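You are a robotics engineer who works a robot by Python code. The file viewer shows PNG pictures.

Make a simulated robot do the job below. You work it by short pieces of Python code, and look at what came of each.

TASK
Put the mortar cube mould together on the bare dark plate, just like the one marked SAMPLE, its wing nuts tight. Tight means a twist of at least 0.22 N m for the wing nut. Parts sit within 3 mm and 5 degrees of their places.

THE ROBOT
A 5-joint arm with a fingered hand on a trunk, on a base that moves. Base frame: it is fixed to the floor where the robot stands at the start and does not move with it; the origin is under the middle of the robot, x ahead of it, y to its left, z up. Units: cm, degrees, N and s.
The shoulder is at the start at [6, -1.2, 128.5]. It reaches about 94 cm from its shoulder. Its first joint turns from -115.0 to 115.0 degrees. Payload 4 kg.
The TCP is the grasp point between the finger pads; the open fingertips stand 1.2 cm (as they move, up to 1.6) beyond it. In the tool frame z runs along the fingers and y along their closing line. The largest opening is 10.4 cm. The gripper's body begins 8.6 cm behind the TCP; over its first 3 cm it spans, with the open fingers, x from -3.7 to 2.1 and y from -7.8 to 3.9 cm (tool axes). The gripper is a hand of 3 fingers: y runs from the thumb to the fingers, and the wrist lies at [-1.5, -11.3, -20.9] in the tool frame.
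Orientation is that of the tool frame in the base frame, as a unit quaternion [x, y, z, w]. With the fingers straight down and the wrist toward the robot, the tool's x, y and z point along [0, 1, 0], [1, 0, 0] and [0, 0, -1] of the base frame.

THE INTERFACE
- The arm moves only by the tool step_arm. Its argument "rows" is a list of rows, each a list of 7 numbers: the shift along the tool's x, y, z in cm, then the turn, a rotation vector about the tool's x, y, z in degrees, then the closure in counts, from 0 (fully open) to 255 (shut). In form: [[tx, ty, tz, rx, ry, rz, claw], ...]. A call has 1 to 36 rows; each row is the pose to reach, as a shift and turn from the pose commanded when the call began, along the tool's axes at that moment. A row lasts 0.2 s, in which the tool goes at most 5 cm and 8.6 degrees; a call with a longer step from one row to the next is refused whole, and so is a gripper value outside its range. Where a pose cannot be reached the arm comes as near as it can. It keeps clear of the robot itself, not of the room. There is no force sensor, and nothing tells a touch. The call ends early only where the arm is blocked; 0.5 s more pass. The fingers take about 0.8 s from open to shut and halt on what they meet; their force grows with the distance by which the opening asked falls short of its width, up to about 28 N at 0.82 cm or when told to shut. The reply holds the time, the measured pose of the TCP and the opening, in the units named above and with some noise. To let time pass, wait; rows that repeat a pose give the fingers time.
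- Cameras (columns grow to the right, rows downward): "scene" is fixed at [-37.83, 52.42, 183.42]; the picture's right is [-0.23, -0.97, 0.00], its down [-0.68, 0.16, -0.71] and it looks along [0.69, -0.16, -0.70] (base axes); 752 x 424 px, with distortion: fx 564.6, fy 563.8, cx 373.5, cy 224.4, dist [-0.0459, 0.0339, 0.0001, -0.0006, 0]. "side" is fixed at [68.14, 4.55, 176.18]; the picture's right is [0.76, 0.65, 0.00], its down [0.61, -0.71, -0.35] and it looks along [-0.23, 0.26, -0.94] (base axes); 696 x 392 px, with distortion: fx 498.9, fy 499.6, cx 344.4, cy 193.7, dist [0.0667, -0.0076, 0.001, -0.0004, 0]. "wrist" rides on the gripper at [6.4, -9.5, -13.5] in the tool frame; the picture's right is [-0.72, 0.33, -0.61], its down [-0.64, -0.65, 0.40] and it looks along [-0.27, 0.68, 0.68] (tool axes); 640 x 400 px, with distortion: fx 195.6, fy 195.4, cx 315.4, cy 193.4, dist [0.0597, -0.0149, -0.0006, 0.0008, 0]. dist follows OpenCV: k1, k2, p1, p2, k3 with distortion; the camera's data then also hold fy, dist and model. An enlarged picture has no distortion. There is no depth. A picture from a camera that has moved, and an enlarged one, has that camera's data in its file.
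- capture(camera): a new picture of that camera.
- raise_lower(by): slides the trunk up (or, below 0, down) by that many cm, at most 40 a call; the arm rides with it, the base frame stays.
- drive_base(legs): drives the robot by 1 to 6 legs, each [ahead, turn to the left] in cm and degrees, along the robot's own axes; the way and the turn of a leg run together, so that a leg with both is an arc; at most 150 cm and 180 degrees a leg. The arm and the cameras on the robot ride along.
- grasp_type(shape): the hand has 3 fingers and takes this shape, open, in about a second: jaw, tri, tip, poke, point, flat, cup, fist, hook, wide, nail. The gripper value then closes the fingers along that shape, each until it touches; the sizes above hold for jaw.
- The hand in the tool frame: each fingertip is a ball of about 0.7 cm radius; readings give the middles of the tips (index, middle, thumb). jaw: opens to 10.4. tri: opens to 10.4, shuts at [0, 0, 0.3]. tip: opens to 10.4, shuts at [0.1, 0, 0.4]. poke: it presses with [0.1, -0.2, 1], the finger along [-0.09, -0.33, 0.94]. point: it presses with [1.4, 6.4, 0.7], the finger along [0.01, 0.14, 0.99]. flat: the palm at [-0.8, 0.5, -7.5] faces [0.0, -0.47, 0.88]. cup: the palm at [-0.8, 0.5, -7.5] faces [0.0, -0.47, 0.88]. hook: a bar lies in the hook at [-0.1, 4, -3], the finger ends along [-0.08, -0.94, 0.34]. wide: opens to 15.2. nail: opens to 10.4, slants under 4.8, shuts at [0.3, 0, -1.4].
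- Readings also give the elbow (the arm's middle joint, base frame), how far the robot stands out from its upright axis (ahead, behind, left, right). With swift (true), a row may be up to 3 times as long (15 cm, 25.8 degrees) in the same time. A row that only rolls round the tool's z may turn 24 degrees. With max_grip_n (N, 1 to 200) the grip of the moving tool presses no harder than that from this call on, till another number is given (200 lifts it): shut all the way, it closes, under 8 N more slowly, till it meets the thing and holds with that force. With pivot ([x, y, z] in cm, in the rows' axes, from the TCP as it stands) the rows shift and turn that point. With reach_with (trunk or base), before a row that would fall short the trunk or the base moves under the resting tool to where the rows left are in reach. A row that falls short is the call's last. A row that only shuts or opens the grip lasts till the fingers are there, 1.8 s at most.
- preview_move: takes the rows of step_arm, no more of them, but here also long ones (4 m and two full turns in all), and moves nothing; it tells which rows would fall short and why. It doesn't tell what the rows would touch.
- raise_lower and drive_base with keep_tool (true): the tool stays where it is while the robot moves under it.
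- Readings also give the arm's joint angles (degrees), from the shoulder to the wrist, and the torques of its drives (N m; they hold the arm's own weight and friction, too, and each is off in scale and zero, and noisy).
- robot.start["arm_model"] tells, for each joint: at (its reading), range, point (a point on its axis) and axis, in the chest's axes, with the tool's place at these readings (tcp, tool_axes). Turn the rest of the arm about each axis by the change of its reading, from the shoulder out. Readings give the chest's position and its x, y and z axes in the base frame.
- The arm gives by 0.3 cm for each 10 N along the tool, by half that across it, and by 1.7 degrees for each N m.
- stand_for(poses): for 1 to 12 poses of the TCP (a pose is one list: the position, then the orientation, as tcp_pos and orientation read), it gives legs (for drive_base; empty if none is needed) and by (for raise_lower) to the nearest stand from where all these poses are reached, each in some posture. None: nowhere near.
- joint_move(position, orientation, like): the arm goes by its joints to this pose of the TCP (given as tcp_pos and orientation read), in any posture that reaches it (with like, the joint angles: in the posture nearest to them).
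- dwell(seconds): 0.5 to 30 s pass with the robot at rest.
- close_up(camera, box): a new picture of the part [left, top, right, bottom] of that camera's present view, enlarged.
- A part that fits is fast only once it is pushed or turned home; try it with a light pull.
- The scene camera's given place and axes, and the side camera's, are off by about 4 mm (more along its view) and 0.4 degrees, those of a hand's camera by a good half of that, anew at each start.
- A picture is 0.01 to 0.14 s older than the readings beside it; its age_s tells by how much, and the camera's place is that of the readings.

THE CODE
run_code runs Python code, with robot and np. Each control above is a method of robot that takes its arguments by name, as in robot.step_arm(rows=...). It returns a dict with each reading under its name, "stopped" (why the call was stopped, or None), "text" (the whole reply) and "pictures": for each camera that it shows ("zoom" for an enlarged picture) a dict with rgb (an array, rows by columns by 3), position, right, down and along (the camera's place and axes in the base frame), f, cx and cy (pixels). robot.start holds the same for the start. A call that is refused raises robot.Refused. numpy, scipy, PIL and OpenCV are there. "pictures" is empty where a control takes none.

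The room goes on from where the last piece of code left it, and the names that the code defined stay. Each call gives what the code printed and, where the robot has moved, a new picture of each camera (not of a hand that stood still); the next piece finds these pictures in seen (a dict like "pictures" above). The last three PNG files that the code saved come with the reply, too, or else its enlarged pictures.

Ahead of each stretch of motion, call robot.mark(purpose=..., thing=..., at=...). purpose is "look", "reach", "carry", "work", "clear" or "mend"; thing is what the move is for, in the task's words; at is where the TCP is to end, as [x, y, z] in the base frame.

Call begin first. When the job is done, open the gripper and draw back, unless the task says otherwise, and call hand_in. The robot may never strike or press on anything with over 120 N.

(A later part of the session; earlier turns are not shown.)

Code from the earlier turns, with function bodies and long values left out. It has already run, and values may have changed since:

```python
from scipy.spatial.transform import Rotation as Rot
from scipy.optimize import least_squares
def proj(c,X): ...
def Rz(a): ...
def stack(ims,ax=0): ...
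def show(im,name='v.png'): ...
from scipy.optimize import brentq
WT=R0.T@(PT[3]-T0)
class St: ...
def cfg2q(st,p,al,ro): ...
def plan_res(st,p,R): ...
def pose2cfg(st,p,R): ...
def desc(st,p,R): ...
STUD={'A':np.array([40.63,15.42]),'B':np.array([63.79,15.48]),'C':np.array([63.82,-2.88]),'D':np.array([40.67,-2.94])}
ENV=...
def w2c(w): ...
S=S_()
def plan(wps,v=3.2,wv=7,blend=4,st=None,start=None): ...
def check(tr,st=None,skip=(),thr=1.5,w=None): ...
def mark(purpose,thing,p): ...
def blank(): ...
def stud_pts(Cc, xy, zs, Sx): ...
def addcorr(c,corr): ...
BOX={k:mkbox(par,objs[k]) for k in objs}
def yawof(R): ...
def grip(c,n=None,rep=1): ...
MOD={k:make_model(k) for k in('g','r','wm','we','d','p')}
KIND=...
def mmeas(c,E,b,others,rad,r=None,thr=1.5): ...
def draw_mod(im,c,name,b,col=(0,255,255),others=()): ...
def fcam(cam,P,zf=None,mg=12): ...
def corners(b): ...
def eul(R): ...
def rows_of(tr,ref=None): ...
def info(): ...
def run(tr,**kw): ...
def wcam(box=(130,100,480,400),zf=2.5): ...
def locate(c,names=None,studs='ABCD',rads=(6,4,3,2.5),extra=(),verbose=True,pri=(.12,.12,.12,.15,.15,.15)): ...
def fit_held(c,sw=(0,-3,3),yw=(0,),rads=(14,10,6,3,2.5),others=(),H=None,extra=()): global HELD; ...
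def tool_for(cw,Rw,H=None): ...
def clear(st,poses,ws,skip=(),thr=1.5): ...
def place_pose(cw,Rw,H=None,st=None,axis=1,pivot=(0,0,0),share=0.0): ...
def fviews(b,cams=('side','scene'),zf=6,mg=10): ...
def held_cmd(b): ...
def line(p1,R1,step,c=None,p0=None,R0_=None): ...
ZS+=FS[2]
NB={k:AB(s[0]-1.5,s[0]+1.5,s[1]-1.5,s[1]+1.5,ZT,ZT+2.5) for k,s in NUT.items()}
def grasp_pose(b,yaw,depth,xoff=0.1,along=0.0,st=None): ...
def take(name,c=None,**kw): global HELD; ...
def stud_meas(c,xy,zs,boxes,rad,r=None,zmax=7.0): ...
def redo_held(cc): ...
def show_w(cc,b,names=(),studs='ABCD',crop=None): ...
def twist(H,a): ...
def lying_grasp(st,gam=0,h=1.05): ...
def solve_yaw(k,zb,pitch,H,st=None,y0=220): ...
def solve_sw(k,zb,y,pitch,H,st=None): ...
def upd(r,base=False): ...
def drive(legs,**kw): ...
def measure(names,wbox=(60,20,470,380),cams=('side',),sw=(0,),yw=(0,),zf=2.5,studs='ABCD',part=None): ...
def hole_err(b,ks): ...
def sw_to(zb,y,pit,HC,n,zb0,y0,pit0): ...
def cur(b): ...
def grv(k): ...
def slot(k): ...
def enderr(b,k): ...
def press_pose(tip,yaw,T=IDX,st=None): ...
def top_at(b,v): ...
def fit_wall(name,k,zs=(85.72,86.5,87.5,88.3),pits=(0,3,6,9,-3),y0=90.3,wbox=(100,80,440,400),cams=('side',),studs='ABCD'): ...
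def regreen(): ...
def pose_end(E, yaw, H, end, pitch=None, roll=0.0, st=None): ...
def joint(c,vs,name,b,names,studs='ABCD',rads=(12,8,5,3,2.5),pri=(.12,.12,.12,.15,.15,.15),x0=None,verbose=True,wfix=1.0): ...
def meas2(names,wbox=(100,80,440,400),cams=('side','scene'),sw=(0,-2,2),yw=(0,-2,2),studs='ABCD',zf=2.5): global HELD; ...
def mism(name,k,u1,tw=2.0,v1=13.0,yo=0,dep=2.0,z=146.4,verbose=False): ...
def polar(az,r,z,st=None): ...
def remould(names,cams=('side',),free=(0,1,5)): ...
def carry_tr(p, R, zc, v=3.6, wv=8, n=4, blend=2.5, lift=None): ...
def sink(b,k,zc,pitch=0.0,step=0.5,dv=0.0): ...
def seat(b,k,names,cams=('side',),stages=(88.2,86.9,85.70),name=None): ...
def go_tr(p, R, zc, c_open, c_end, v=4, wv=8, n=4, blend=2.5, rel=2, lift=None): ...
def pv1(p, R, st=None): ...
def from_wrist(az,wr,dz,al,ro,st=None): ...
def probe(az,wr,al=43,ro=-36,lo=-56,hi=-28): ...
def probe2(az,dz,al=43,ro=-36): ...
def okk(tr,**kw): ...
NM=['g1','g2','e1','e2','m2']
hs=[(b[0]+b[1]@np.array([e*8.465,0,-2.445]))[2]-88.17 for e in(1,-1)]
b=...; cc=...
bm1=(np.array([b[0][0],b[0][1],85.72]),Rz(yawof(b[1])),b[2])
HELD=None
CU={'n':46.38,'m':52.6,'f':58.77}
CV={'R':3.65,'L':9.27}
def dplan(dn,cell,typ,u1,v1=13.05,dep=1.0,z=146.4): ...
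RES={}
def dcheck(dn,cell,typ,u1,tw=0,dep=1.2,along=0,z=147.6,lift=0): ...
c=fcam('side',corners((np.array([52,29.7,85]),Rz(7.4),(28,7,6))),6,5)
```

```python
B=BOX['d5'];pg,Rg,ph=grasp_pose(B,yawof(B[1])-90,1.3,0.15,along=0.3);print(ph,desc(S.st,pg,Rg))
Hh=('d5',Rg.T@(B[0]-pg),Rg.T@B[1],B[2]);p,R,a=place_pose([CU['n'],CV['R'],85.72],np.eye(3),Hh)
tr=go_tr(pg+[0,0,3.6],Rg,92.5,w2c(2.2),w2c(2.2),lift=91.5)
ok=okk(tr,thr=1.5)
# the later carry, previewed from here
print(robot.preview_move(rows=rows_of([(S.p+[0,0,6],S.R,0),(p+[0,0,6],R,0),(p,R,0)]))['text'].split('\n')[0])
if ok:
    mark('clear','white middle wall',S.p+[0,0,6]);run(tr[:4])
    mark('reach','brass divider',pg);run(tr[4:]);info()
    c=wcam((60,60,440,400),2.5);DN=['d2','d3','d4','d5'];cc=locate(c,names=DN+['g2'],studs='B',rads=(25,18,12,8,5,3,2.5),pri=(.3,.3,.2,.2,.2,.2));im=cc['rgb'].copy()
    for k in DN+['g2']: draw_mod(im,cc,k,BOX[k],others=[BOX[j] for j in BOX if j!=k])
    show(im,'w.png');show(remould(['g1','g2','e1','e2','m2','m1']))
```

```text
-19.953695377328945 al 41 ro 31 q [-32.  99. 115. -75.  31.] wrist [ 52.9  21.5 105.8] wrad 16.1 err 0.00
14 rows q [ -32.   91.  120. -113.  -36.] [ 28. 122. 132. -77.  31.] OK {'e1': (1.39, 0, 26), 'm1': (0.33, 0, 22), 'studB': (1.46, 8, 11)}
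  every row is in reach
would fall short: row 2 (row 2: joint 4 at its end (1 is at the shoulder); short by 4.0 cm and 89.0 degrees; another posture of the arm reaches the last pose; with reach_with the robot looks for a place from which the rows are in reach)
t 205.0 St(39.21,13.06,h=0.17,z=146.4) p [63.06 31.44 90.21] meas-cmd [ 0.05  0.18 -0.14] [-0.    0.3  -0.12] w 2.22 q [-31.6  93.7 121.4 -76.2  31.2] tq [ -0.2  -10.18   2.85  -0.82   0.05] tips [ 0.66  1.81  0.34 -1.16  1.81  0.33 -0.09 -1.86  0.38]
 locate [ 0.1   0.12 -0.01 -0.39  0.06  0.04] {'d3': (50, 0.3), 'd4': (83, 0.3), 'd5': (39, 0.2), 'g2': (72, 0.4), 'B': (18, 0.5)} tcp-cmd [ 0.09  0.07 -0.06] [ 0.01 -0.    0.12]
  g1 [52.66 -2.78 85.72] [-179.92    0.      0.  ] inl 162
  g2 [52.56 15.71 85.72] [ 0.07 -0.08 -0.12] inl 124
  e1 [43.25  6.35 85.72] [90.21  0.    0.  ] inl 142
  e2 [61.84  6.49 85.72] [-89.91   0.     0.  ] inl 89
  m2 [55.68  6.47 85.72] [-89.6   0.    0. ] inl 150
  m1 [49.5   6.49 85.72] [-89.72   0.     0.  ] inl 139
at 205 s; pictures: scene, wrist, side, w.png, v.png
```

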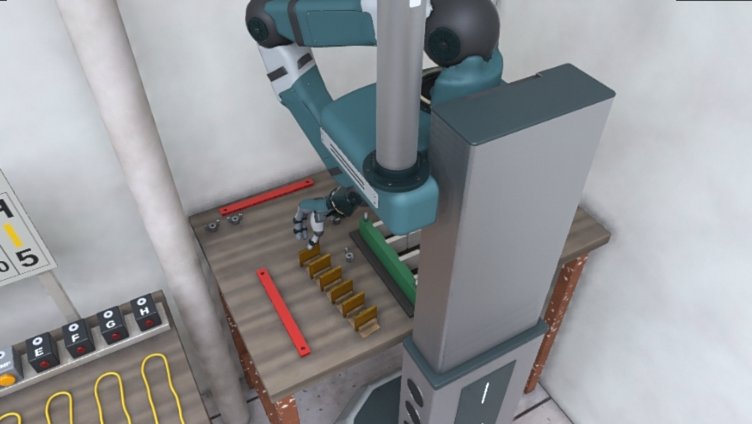

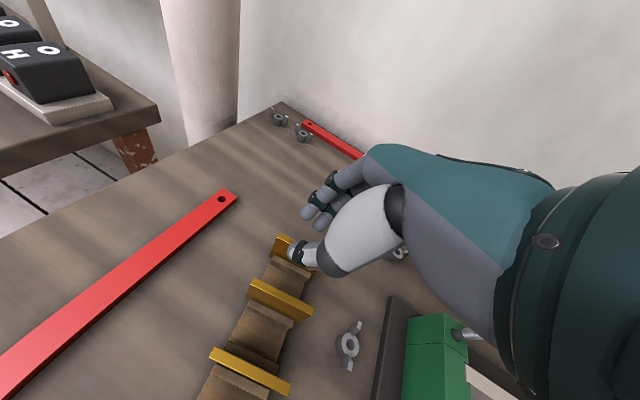

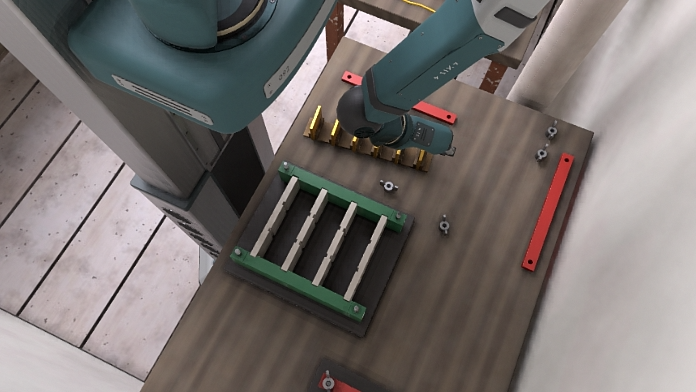

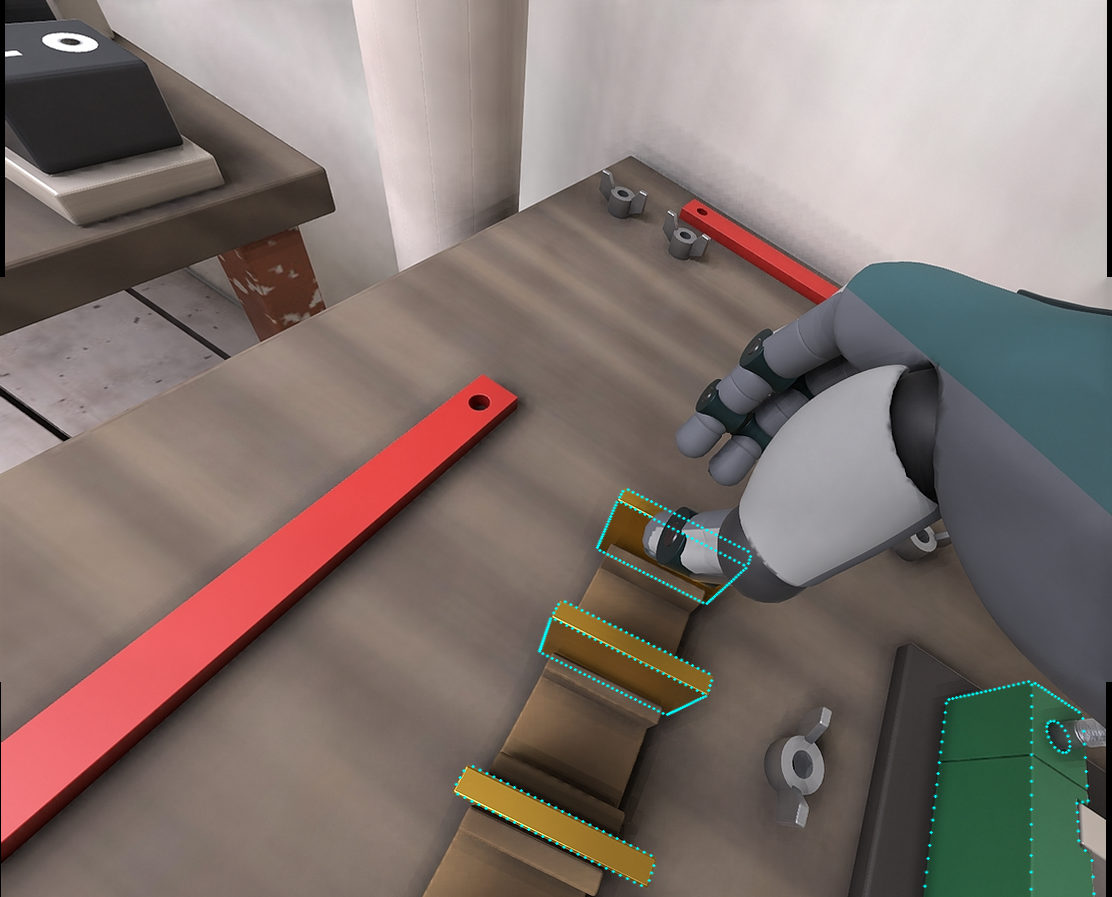

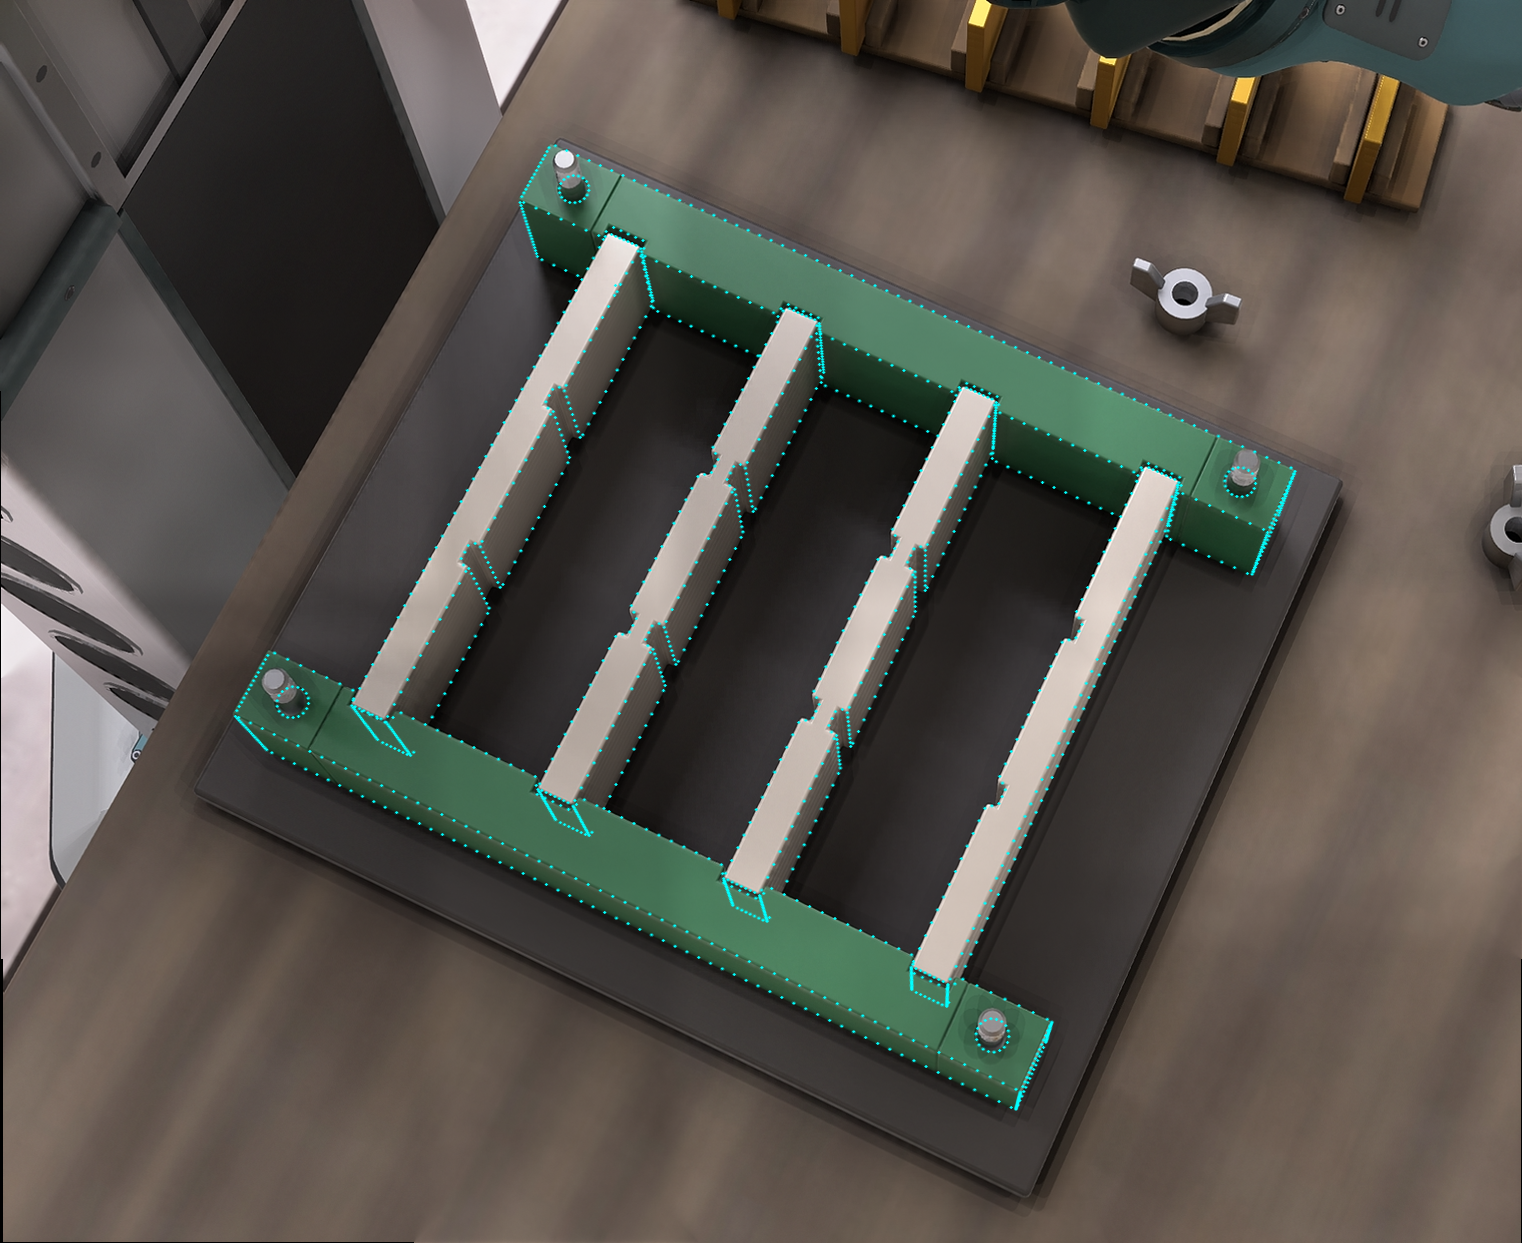

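```python
WALLS=['e1','m1','m2','e2'];NM=['g1','g2']+WALLS
def dgrv(cell):
    # groove bottoms (near, far) of a divider's place
    i='nmf'.index(cell[1]);s=1 if cell[0]=='L' else -1;out=[]
    for w,sg in((WALLS[i],1),(WALLS[i+1],-1)):
        y=yawof(BOX[w][1])%180;out.append(BOX[w][0]+Rz(y)@np.array([s*2.8,-sg*(0.59-0.32),0]))
    return out
def dslot(cell):
    N,F=dgrv(cell);return (N+F)/2,np.degrees(np.arctan2(*(F-N)[[1,0]]))
def derr(b,cell):
    N,F=dgrv(cell);s=np.sign(b[1][0,0]);o=[]
    for e,G,sg in((-s,N,-1),(s,F,1)):
        q=b[0]+b[1]@np.array([e*b[2][0]/2,0,-b[2][2]/2]);o.append('dv %.2f gap %.2f h %.2f'%(q[1]-G[1],sg*(G[0]-q[0]),q[2]-88.17))
    print('  near:',o[0],'| far:',o[1],'| ypr',eul(b[1]))
for cell in('Rn','Rm','Rf','Ln','Lm','Lf'): N,F=dgrv(cell);print(cell,dslot(cell),'span %.2f'%(F[0]-N[0]))
cw,yw_=dslot('Rn');p,R,a=place_pose(cw+[0,0,5.7],Rz(yw_),Hh);print(a,desc(S.st,p,R))
tr=carry_tr(p,R,94.0,n=6);okk(tr+line(p-[0,0,5.7],R,2,p0=p,R0_=R),thr=1.0)
blank()
```

```text
Rn (array([46.39,  3.62, 85.72]), np.float64(1.3804037083242624)) span 5.71
Rm (array([52.61,  3.68, 85.72]), np.float64(-0.2398579115924404)) span 5.65
Rf (array([58.78,  3.68, 85.72]), np.float64(0.21730474842092737)) span 5.60
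Ln (array([46.37,  9.22, 85.72]), np.float64(1.3817355909361377)) span 5.71
Lm (array([52.58,  9.28, 85.72]), np.float64(-0.24108702491784978)) span 5.63
Lf (array([58.75,  9.28, 85.72]), np.float64(0.21745430190379517)) span 5.63
1.4709430370299466 al 41 ro 29 q [  66.  114.  134. -108.   29.] wrist [ 38.4  14.8 112.3] wrad -1.9 err 0.00
19 rows q [ -32.   89.  123. -109.   29.] [ 66. 119. 136. -77.  31.] OK {'m1': (0.73, 18, 0), 'e1': (0.42, 18, 14)}
  every row is in reach
at 205 s; pictures: scene, wrist, side
```

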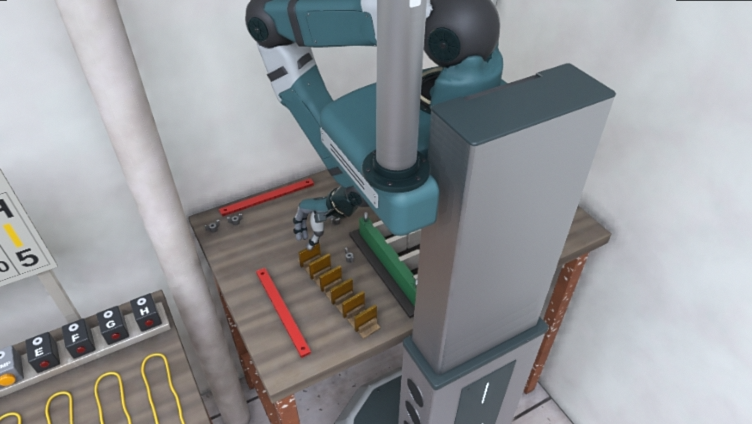

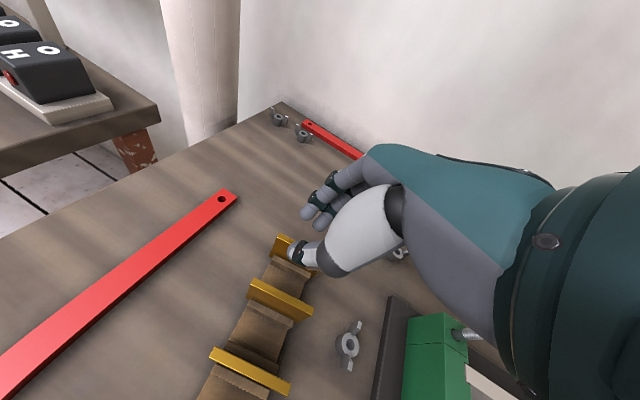

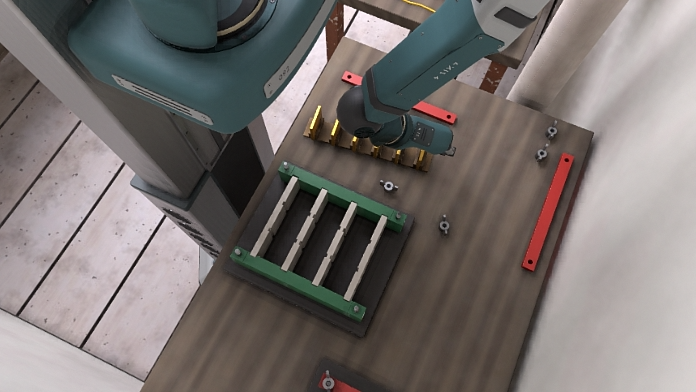

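```python
run(line(pg+[-0.06,-0.03,0],Rg,1.3));grip(255,12);info()
take('d5');mark('carry','brass divider',[46.6,3.65,87.2])
run(line(S.p+[0,0,1.6],S.R,0.55)+line(S.p+[0,0,3.0],S.R,1.4,p0=S.p+[0,0,1.6]));info()
c=wcam((220,160,380,310),4);b=fit_held(c,sw=(0,-3,3),yw=(0,-4,4));H=HELD
im=c['rgb'].copy();draw_mod(im,c,'d5',b);show(im)
p,R,a=place_pose(cw+[0,0,5.7],Rz(yw_),H);print(a,desc(S.st,p,R))
```

```text
t 207.2 St(39.21,13.06,h=0.17,z=146.4) p [63.   31.41 86.61] meas-cmd [-0.09 -0.02  0.07] [ 0.01  0.29 -0.02] w 0.16 q [-31.6  99.1 115.1 -75.3  31.2] tq [-0.51 -9.57  2.52 -0.67  0.11] tips [ 0.58  0.67  0.43 -1.06  0.8   0.37  0.05 -1.01  0.3 ]
t 208.6 St(39.21,13.07,h=0.17,z=146.4) p [63.   31.41 89.61] meas-cmd [-0.04  0.13  0.09] [-0.06  0.38  0.  ] w 0.18 q [-31.6  94.7 120.6 -76.3  31.1] tq [ -0.47 -10.29   2.54  -0.91   0.16] tips [ 0.71  0.66  0.39 -1.05  0.72  0.43  0.   -0.94  0.28]
 fit d5 [-0.01 -0.    0.02  0.   -0.03  0.03] sd [0.12 0.03 0.22 0.22 0.53 0.33] n [56] med 0.05 inl 62
  held: pos [63.09 31.34 87.94] ypr [97.48 -1.16  2.5 ] in tool [-0.81  0.14  1.61] slip [2.11 1.28 0.6 ]
-0.5920581703877009 al 43 ro 29 q [  66.  116.  133. -112.   29.] wrist [ 38.   15.7 112. ] wrad -2.9 err 0.00
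at 209 s; pictures: scene, wrist, side, v.png
```

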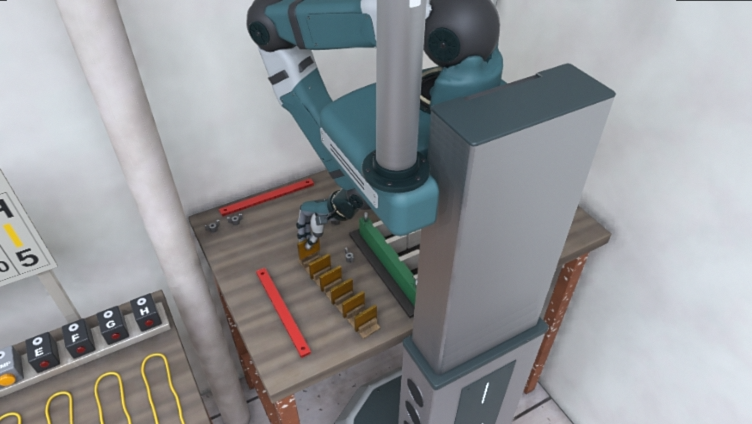

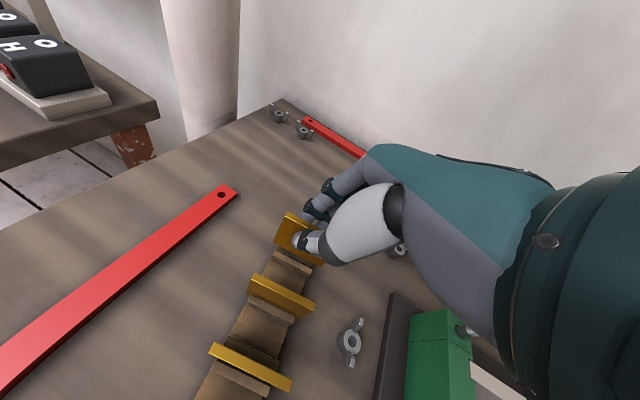

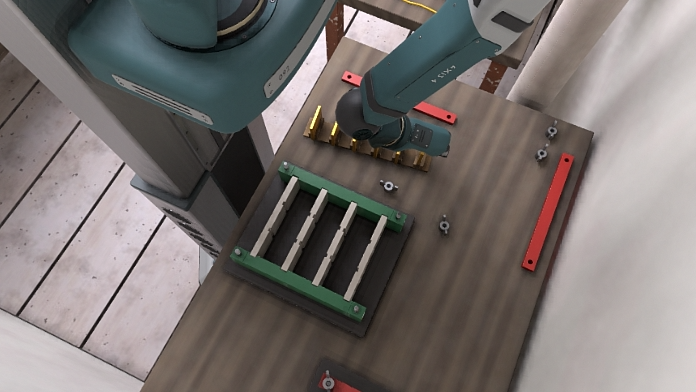

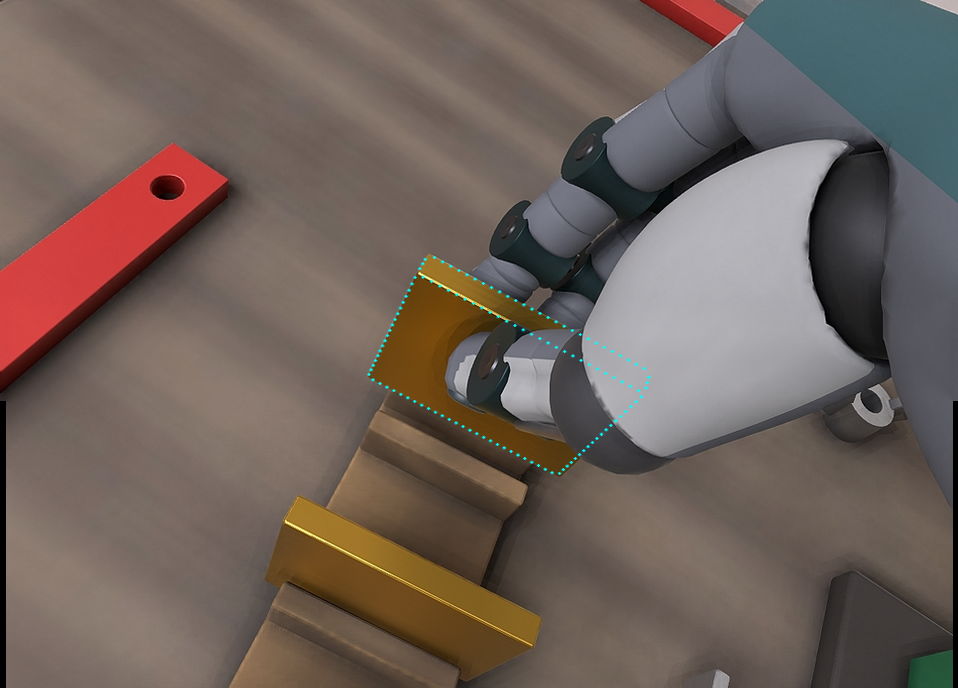

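```python
def joint(c,vs,name,b,names,studs='ABCD',rads=(12,8,5,3,2.5),pri=(.12,.12,.12,.15,.15,.15),x0=None,verbose=True,hook=None,wrad=6):
    E0,d=MOD[KIND[name]];x=np.zeros(12)
    if x0 is not None: x[6:]=x0
    mk=lambda x:(b[0]+x[:3],Rot.from_rotvec(np.radians(x[3:6])).as_matrix()@b[1],d)
    oth=[BOX[j] for j in BOX if j not in('plate',name)]
    def tool(cc): dR=cc['R'].T@c['R'];return cc['C']+dR@(c['tp']-c['C']),dR@c['tR']
    for rad in rads:
        bb=mk(x);cc=addcorr(c,x[6:]);hb=[(bb[0],bb[1],np.array(d)+0.2)];M=[]
        for v,_ in vs:
            E,m,n=mmeas(v,E0,bb,oth,rad,None)
            if len(E)>3: M.append(('part',v,E,m,n))
        E,m,n=mmeas(cc,E0,bb,oth,min(rad,wrad),c['r']);M.append(('part',None,E,m,n))
        for k in names:
            E,m,n=mmeas(cc,MOD[KIND[k]][0],BOX[k],[BOX[j] for j in BOX if j not in(k,name)]+hb,min(rad,8),c['r'])
            if len(E)>3: M.append((k,None,BOX[k][0]+E[:,:3]@BOX[k][1].T,m,n))
        for k in studs:
            Sx,m,n=stud_meas(cc,STUD[k],ZS,oth+hb,min(rad,8),c['r'])
            if len(Sx)>3: M.append((k,None,stud_pts(cc['C'],STUD[k],ZS,Sx),m,n))
        def parts(x):
            bb=mk(x);cc=addcorr(c,x[6:]);return [((proj(v or cc,bb[0]+E[:,:3]@bb[1].T if k=='part' else E)-m)*n).sum(1) for k,v,E,m,n in M]
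        def hk(x):
            if hook is None: return np.zeros(0)
            tp,tR=tool(addcorr(c,x[6:]));bb=mk(x);return np.repeat(hook(tR.T@(bb[0]-tp),tR.T@bb[1]),9)/3
        sol=least_squares(lambda x:np.concatenate(parts(x)+[hk(x),x[:6]/np.array([1,1,1,4,4,4]),0.7*x[6:]/np.array(pri)]),x,loss='cauchy',f_scale=max(0.5,rad/4));x=sol.x
    cc=addcorr(c,x[6:]);cc['tp'],cc['tR']=tool(cc)
    joint.inl=int(sum((np.abs(r)<1).sum() for r in parts(x)));joint.x=x;bb=mk(x)
    if verbose: print(' joint',x.round(2),[(m_[0],len(r),round(float(np.median(np.abs(r))),1)) for m_,r in zip(M,parts(x))],'inl',joint.inl,'sd',np.sqrt(np.diag(np.linalg.pinv(sol.jac.T@sol.jac)))[:3].round(2),'in tool',cc['tR'].T@(bb[0]-cc['tp']))
    return cc,bb
def hookF(ct,Rt):
    T=np.array(S.r['fingertips']);m=np.array([0,((T[0,1]+T[1,1])/2+T[2,1])/2+0.06,0.35]);return np.array([(m-ct)@Rt[:,1]/0.05])
def measd(names,hook,wbox=(100,100,420,400),cams=('side',),sw=(0,-3,3),yw=(0,-3,3),zf=3,studs='ABCD'):
    global HELD
    c=wcam(wbox,zf);b0=fit_held(c,sw=sw,yw=yw);cc=locate(c,names=names,studs=studs,rads=(20,12,8,5,3,2.5),pri=(.2,.2,.2,.2,.2,.2),verbose=False);b0=redo_held(cc)
    c1,b1=joint(cc,[],HELD[0],b0,names,studs,rads=(4,3,2.5),hook=hook,verbose=False)
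    vs=fviews(b1,cams=cams,mg=16);c2,b=joint(c1,vs,HELD[0],b1,names,studs,rads=(8,5,3,2.5),hook=hook);print('  wrist only',b1[0],eul(b1[1]),'| joint',b[0],eul(b[1]))
    HELD=(HELD[0],c2['tR'].T@(b[0]-c2['tp']),c2['tR'].T@b[1],b[2])
    return c2,vs,b
def showd(cc,vs,b,names):
    im=cc['rgb'].copy();draw_mod(im,cc,HELD[0],b,others=[BOX[j] for j in BOX])
    for k in names: draw_mod(im,cc,k,BOX[k],(255,0,255),others=[b]+[BOX[j] for j in BOX if j!=k])
    q=proj(cc,corners(b));l,t=np.maximum(q.min(0)-170,0).astype(int);r_,bb=(q.max(0)+170).astype(int);ims=[im[t:bb,l:r_]]
    for v,_ in vs:
        im=v['rgb'].copy();draw_mod(im,v,HELD[0],b,others=[BOX[j] for j in BOX]);ims.append(im)
    show(stack(ims,1))
H=(H[0],H[1]+np.array([0.08,-0.15,-0.18]),H[2],H[3]);HELD=H
p,R,a=place_pose(cw+[0,0,5.7],Rz(yw_),H)
tr=carry_tr(p,R,94.0,n=6,lift=92.5,wv=8)
if okk(tr,thr=1.2):
    run(tr);info();cc,vs,b=measd(NM,hookF);derr(b,'Rn');showd(cc,vs,b,NM)
```

```text
16 rows q [ -32.   91.  122. -112.   28.] [ 67. 116. 135. -77.  31.] OK {'held-studB': (0.52, 6), 'held-e1': (0.79, 15), 'held-m1': (0.83, 15)}
  every row is in reach
t 212.2 St(39.22,13.06,h=0.17,z=146.4) p [46.61  3.68 93.01] meas-cmd [-0.05 -0.12  0.1 ] [-0.25 -0.09 -0.23] w 0.07 q [  66.6  116.   132.7 -111.8   28.5] tq [-0.27 -6.49  6.84 -0.88  0.1 ] tips [ 0.59  0.74  0.42 -1.05  0.72  0.43  0.   -0.94  0.28]
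 fit d5 [-0.    0.02  0.04 -0.09 -0.03 -0.  ] sd [0.02 0.17 0.26 0.7  0.26 0.41] n [64] med 0.10 inl 68
  held: pos [46.15  3.98 91.82] ypr [ 1.04  0.6  -1.  ] in tool [-0.72 -0.24  1.03] slip [-0.81 -1.06 -0.05]
 joint [ 0.01 -0.09 -0.15  0.21  0.02 -0.13  0.   -0.    0.    0.    0.   -0.  ] [('part', 84, 0.1), ('part', 57, 0.1), ('g1', 117, 0.3), ('g2', 16, 0.2), ('e1', 84, 0.2), ('m1', 77, 0.3), ('m2', 167, 0.2), ('e2', 123, 0.2), ('C', 39, 0.3)] inl 717 sd [0.01 0.01 0.02] in tool [-0.83 -0.01  1.41]
  wrist only [46.31  3.87 91.6 ] [ 1.34  0.62 -0.32] | joint [46.31  3.78 91.46] [ 1.21  0.63 -0.11]
  near: dv 0.17 gap 0.04 h 0.87 | far: dv 0.15 gap 0.24 h 0.81 | ypr [ 1.21  0.63 -0.11]
at 212 s; pictures: scene, wrist, side, v.png
```

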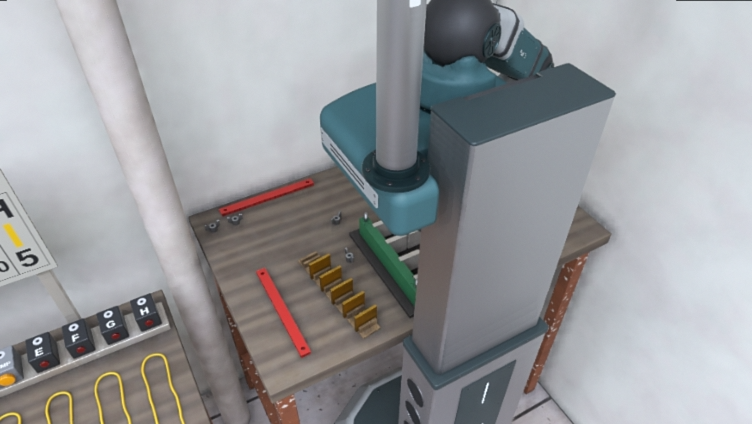

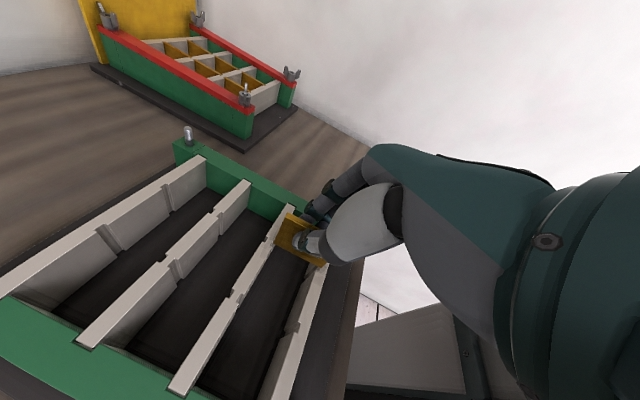

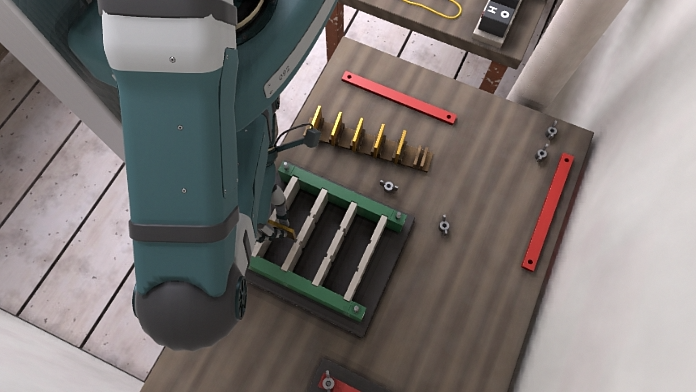

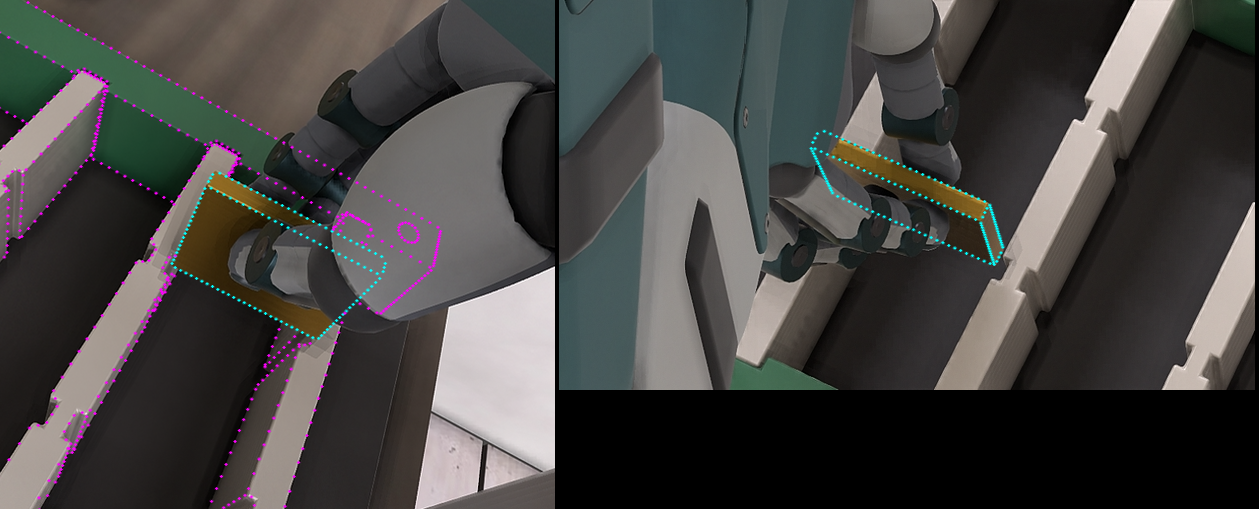

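```python
H=held_cmd(b);cw,yw_=dslot('Rn')
def dpose(cell,h,H,axis=1,dv=0,du=0):
    cw,yw=dslot(cell);s=np.sign((S.R@H[2])[0,0])
    return place_pose(cw+[du,dv,4.89+h],Rz(yw if s>0 else yw+180),H,axis=axis,pivot=(0,0,-2.445))
p,R,a=dpose('Rn',0.25,H);print(p-S.p,a)
run(line(p,R,0.35));info();cc,vs,b=measd(NM,hookF);derr(b,'Rn');blank()
```

```text
[ 0.11 -0.16 -0.6 ] 0.6988304549484596
t 213.1 St(39.22,13.06,h=0.17,z=146.4) p [46.72  3.51 92.41] meas-cmd [-0.08 -0.03  0.05] [ 0.1   0.13 -0.1 ] w 0.07 q [  66.6  115.7  131.8 -110.4   28.3] tq [-0.73 -5.97  6.26 -0.9   0.21] tips [ 0.59  0.74  0.42 -1.05  0.72  0.43  0.   -0.94  0.28]
 fit d5 [-0.    0.03  0.05 -0.12 -0.05 -0.01] sd [0.02 0.17 0.27 0.71 0.31 0.41] n [57] med 0.07 inl 62
  held: pos [46.34  3.82 91.28] ypr [ 1.17  1.04 -0.72] in tool [-0.72 -0.25  1.01] slip [-0.9  -0.07 -0.13]
 joint [ 0.01 -0.09 -0.14  0.15 -0.06  0.07 -0.   -0.    0.    0.   -0.    0.  ] [('part', 84, 0.2), ('part', 55, 0.2), ('g1', 125, 0.3), ('g2', 37, 0.4), ('e1', 84, 0.1), ('m1', 73, 0.4), ('m2', 164, 0.2), ('e2', 122, 0.2), ('C', 42, 0.3)] inl 738 sd [0.01 0.01 0.02] in tool [-0.83 -0.02  1.39]
  wrist only [46.35  3.66 91.04] [1.37 1.13 0.  ] | joint [46.36  3.57 90.9 ] [1.44 1.06 0.15]
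  near: dv -0.04 gap 0.06 h 0.34 | far: dv -0.04 gap 0.21 h 0.24 | ypr [1.44 1.06 0.15]
at 213 s; pictures: scene, wrist, side
```

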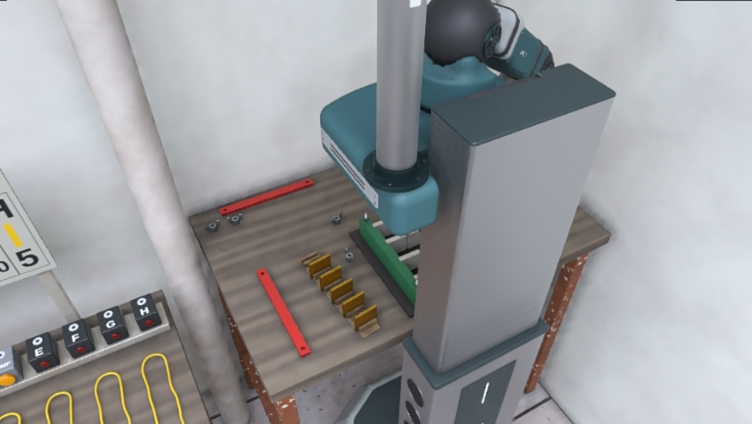

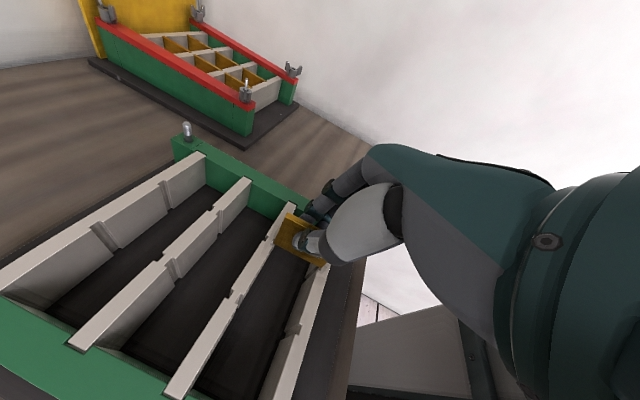

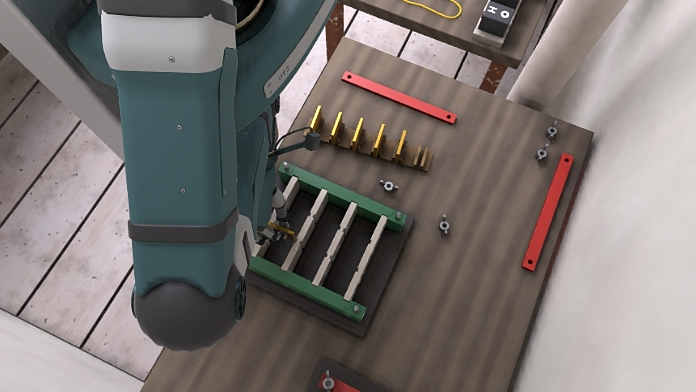

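```python
p1=S.p+[0.05,0.03,0]
run(line(p1+[0,0,-0.15],S.R,0.3)+line(p1+[0,0,-1.5],S.R,0.35,p0=p1+[0,0,-0.15]));info();cc,vs,b=measd(NM,hookF);derr(b,'Rn');showd(cc,vs,b,NM)
```

```text
t 214.6 St(39.22,13.06,h=0.17,z=146.4) p [46.77  3.54 90.91] meas-cmd [-0.   -0.01  0.05] [-0.02  0.03  0.01] w 0.07 q [  66.1  117.3  128.8 -108.9   28.6] tq [-0.08 -5.92  6.33 -1.04  0.09] tips [ 0.59  0.74  0.42 -1.05  0.72  0.43  0.   -0.94  0.28]
 fit d5 [-0.01  0.07  0.11 -0.29  0.02 -0.08] sd [0.02 0.17 0.27 0.73 0.53 0.5 ] n [53] med 0.10 inl 57
  held: pos [46.4   3.92 89.74] ypr [ 1.24  0.93 -0.64] in tool [-0.72 -0.26  0.99] slip [-0.92 -0.09 -0.06]
 joint [ 0.01 -0.09 -0.14  0.26 -0.03  0.14  0.   -0.    0.    0.    0.   -0.  ] [('part', 64, 0.1), ('part', 53, 0.2), ('g1', 110, 0.3), ('g2', 34, 0.5), ('e1', 68, 0.1), ('m1', 75, 0.4), ('m2', 159, 0.2), ('e2', 112, 0.2), ('C', 40, 0.3)] inl 669 sd [0.01 0.01 0.02] in tool [-0.84 -0.02  1.38]
  wrist only [46.46  3.71 89.44] [1.51 1.08 0.06] | joint [46.47  3.62 89.3 ] [1.65 1.04 0.32]
  near: dv 0.01 gap 0.18 h -1.27 | far: dv 0.02 gap 0.10 h -1.37 | ypr [1.65 1.04 0.32]
at 215 s; pictures: scene, wrist, side, v.png
```

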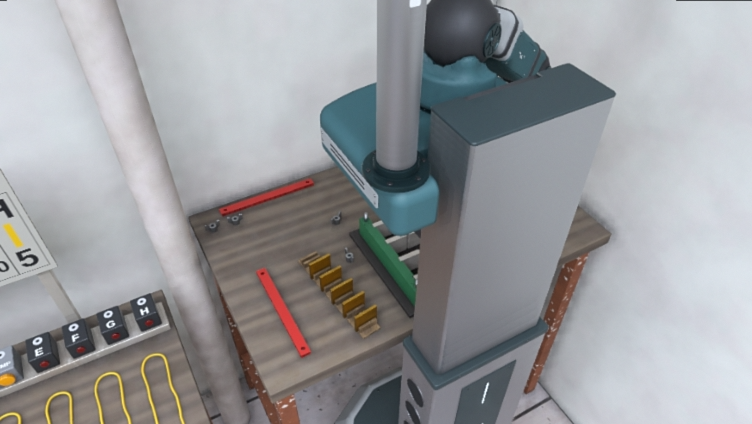

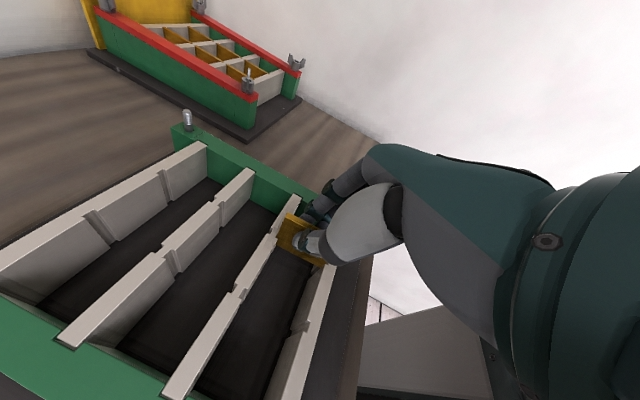

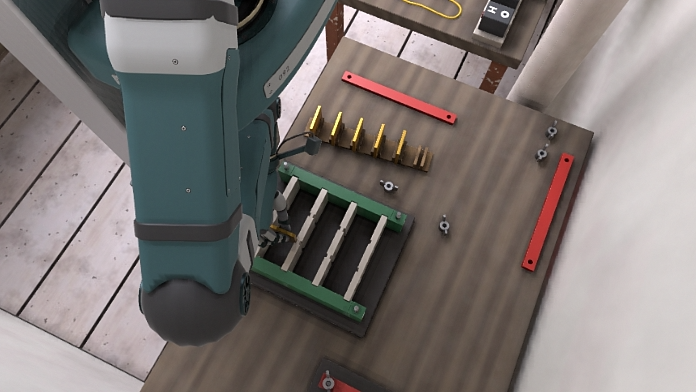

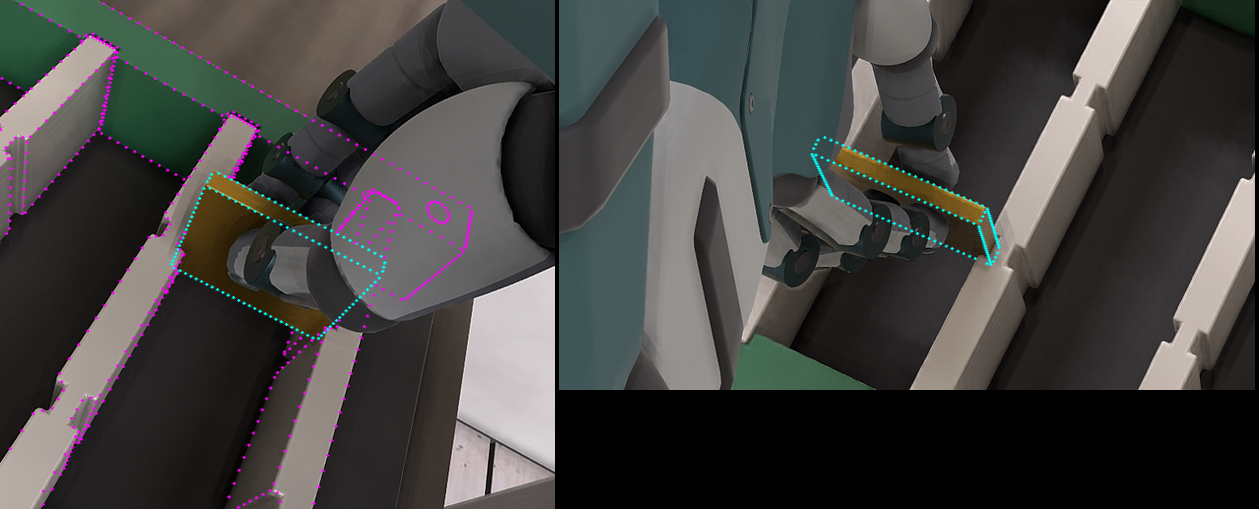

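```python
pd=S.p+[-0.07,-0.01,85.76-b[0][2]]
tr=line(pd,S.R,0.7);check(tr,thr=0.8,skip=('plate',),w=0.3)
run(tr);info();cc,vs,b=measd(NM,hookF);derr(b,'Rn');showd(cc,vs,b,NM)
```

```text
6 rows q [  66.  118.  122. -109.   28.] [  66.  121.  128. -106.   29.] OK {'held-e1': (-0.26, 5), 'held-m1': (-0.2, 0), 'e1': (0.43, 5, 13)}
t 216.0 St(39.22,13.05,h=0.17,z=146.4) p [46.7   3.53 87.38] meas-cmd [ 0.07  0.1  -0.02] [ 0.06 -0.11  0.03] w 0.06 q [  66.3  120.7  121.9 -105.5   28.6] tq [-0.74 -6.    6.65 -0.77  0.11] tips [ 0.59  0.74  0.42 -1.05  0.72  0.43  0.   -0.94  0.28]
 fit d5 [-0.    0.02  0.04 -0.11 -0.01 -0.  ] sd [0.02 0.16 0.25 0.67 0.32 0.46] n [54] med 0.09 inl 59
  held: pos [46.23  4.08 86.44] ypr [ 1.69 -0.03 -0.98] in tool [-0.83 -0.27  0.91] slip [-1.17  1.17 -0.56]
 joint [ 0.01 -0.09 -0.15  0.47  0.21 -0.42  0.   -0.    0.    0.01  0.    0.  ] [('part', 58, 0.4), ('part', 47, 0.2), ('g1', 127, 0.4), ('g2', 24, 0.5), ('e1', 56, 0.1), ('m1', 81, 0.4), ('m2', 149, 0.2), ('e2', 96, 0.3), ('C', 19, 0.2)] inl 602 sd [0.01 0.01 0.02] in tool [-0.96 -0.01  1.35]
  wrist only [46.21  3.75 86.11] [ 1.81  0.07 -0.25] | joint [46.22  3.67 85.96] [1.39 0.26 0.23]
  near: dv 0.06 gap -0.04 h -4.64 | far: dv 0.05 gap 0.32 h -4.67 | ypr [1.39 0.26 0.23]
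at 216 s; pictures: scene, wrist, side, v.png
```

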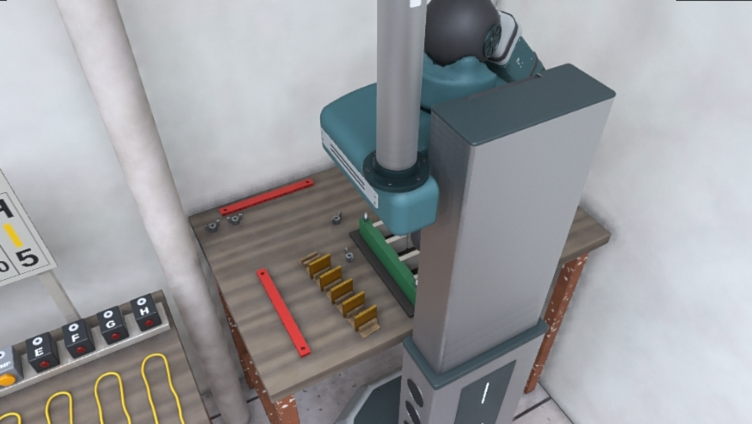

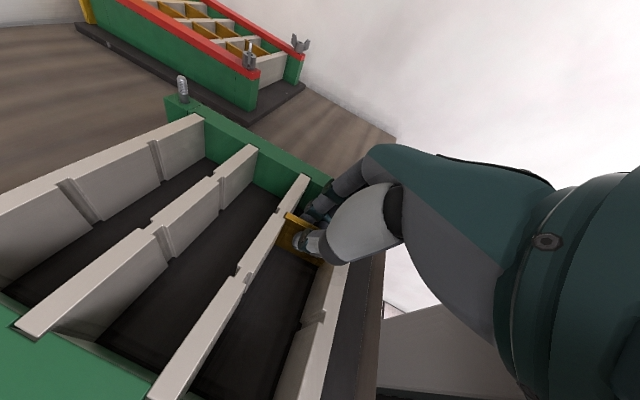

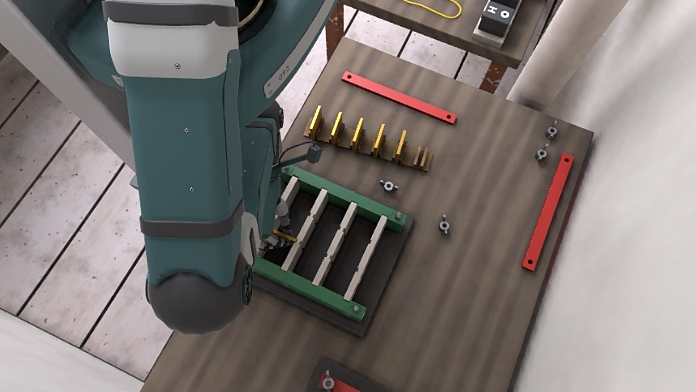

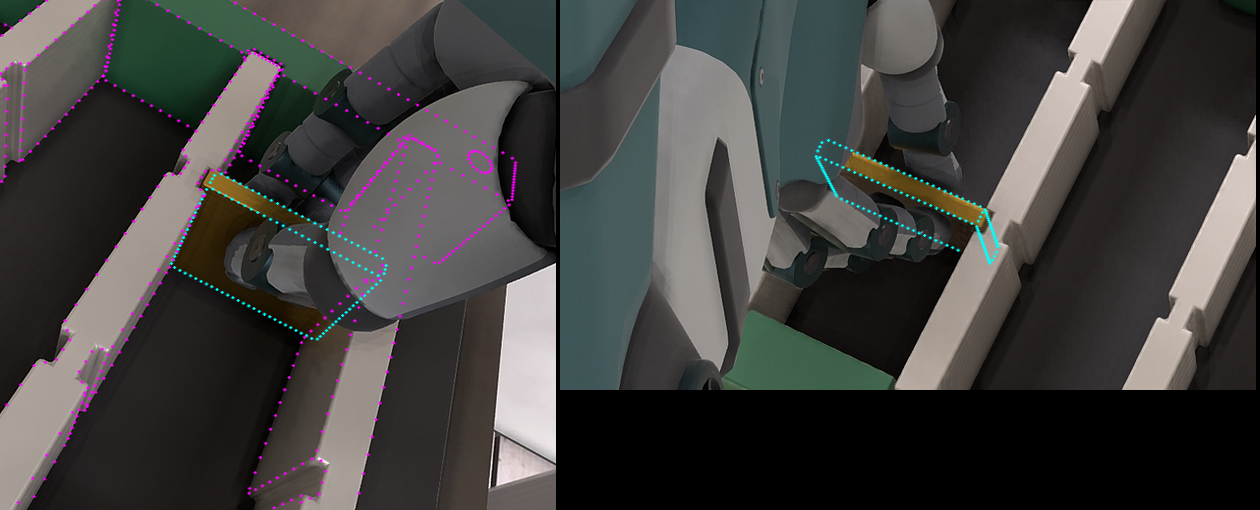

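```python
cw,yw_=dslot('Rn');BOX['d5']=(cw,Rz(yw_),HELD[3]);HELD=None
def ecarry(pg,Rg,p,R,v=3.6,wv=8,rout=28.5,c=None,st=None):
    st=st or S.st;c=S.c if c is None else c
    a0,r0=pose2cfg(st,pg,Rg);a1,r1=pose2cfg(st,p,R);d0=pg-st.J;z0=np.degrees(np.arctan2(d0[1],d0[0]));d1=p-st.J;z1=np.degrees(np.arctan2(d1[1],d1[0]));q1=np.hypot(*d1[:2])
    P=lambda a,r,z:polar(a,r,z,st)
    W=[(pg+[0,0,2.3],a0,r0,None),(P(z0,rout-5,pg[2]+2.8),a0,r0,None),(P(z0-(z0-55)*0.45,rout+0.5,90.6),a0,r0,None),(P(54,rout+0.5,92.6),a0,r0,None),(P(42,rout-4,94.0),a1,r1,None),(P(20,max(q1,17),94.2),a1,r1,None),(P(z1+4,q1,94),a1,r1,None),(p,a1,r1,None)]
    return plan(W,v=v,wv=wv,blend=2.5,st=st,start=[*pg,a0,r0,c])
B=BOX['d0'];pg,Rg,ph=grasp_pose(B,yawof(B[1]),0.8,0.0);print(ph,desc(S.st,pg,Rg))
a0,r0=pose2cfg(S.st,S.p,S.R);a1,r1=pose2cfg(S.st,pg,Rg);co=w2c(1.8);zh=89.7
d0_=pg-S.st.J;z1=np.degrees(np.arctan2(d0_[1],d0_[0]))
W=[(S.p+[0,0,4.6],a0,r0,co),(polar(-25,14,93),a0,r0*0.7+r1*0.3,co),(polar(15,19,93),a1,r0*0.3+r1*0.7,co),(polar(45,26,92),a1,r1,w2c(4)),(polar(62,27.5,90.6),a1,r1,w2c(7)),(polar(77,24,89.9),a1,r1,w2c(9)),(np.array([pg[0],pg[1],zh]),a1,r1,0)]
tr=[(S.p,S.R,co)]*2+plan(W,v=4,wv=8,blend=2.5,start=[*S.p,a0,r0,co]);ok=okk(tr,thr=1.3)
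Hh=('d0',Rg.T@(B[0]-pg),Rg.T@B[1],B[2]);cw,yw_=dslot('Lf');p,R,a=place_pose(cw+[0,0,5.7],Rz(yw_),Hh,axis=0,pivot=(0,0,-2.445));print(a)
t2=ecarry(pg,Rg,p,R,c=w2c(5.4));HELD=Hh;check(ecarry(pg,Rg,p,R,v=1,wv=2,c=w2c(5.4)),thr=1.3);HELD=None
print(robot.preview_move(rows=rows_of(tr[2::2]+[tr[-1],(pg,Rg,0)]+t2))['text'].split('\n')[0],len(tr),len(t2))
blank()
```

```text
11.173003722572089 al 38 ro -18 q [-83. 110. 125. -94. -18.] wrist [ 39.7  16.7 107.9] wrad 3.7 err 0.00
30 rows q [ -83.   90.  122. -110.  -18.] [ 66. 121. 135. -76.  28.] OK {'e1': (0.44, 0, 13), 'm1': (0.8, 1, 0), 'd5': (0.45, 0, 22)}
  would fall short: row 25, 26, 27, 28, 29, 30 (row 25: the arm would meet the robot's body; short by 0.6 cm and 1.0 degrees; another posture of the arm reaches t
1.4284806987248788
63 rows q [-83.  87. 125. -94. -18.] [ 13. 110. 137. -73. -16.] OK {'held-table': (0.85, 0), 'held-rack': (-0.75, 0), 'held-d3': (1.19, 27), 'held-e2': (0.8, 62), 'held-m2': (0.8, 62)}
would fall short: row 12, 13, 14, 15, 16, 17, 18, 19, 20, 21, 22, 23, 24, 25, 26 (row 12: the arm would meet the robot's body; short by 0.5 cm and 1.0 degrees; another posture of the arm reaches the last pose; with reach_with the robot looks for a place from which the rows are in reach) 30 18
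at 216 s; pictures: scene, wrist, side
```

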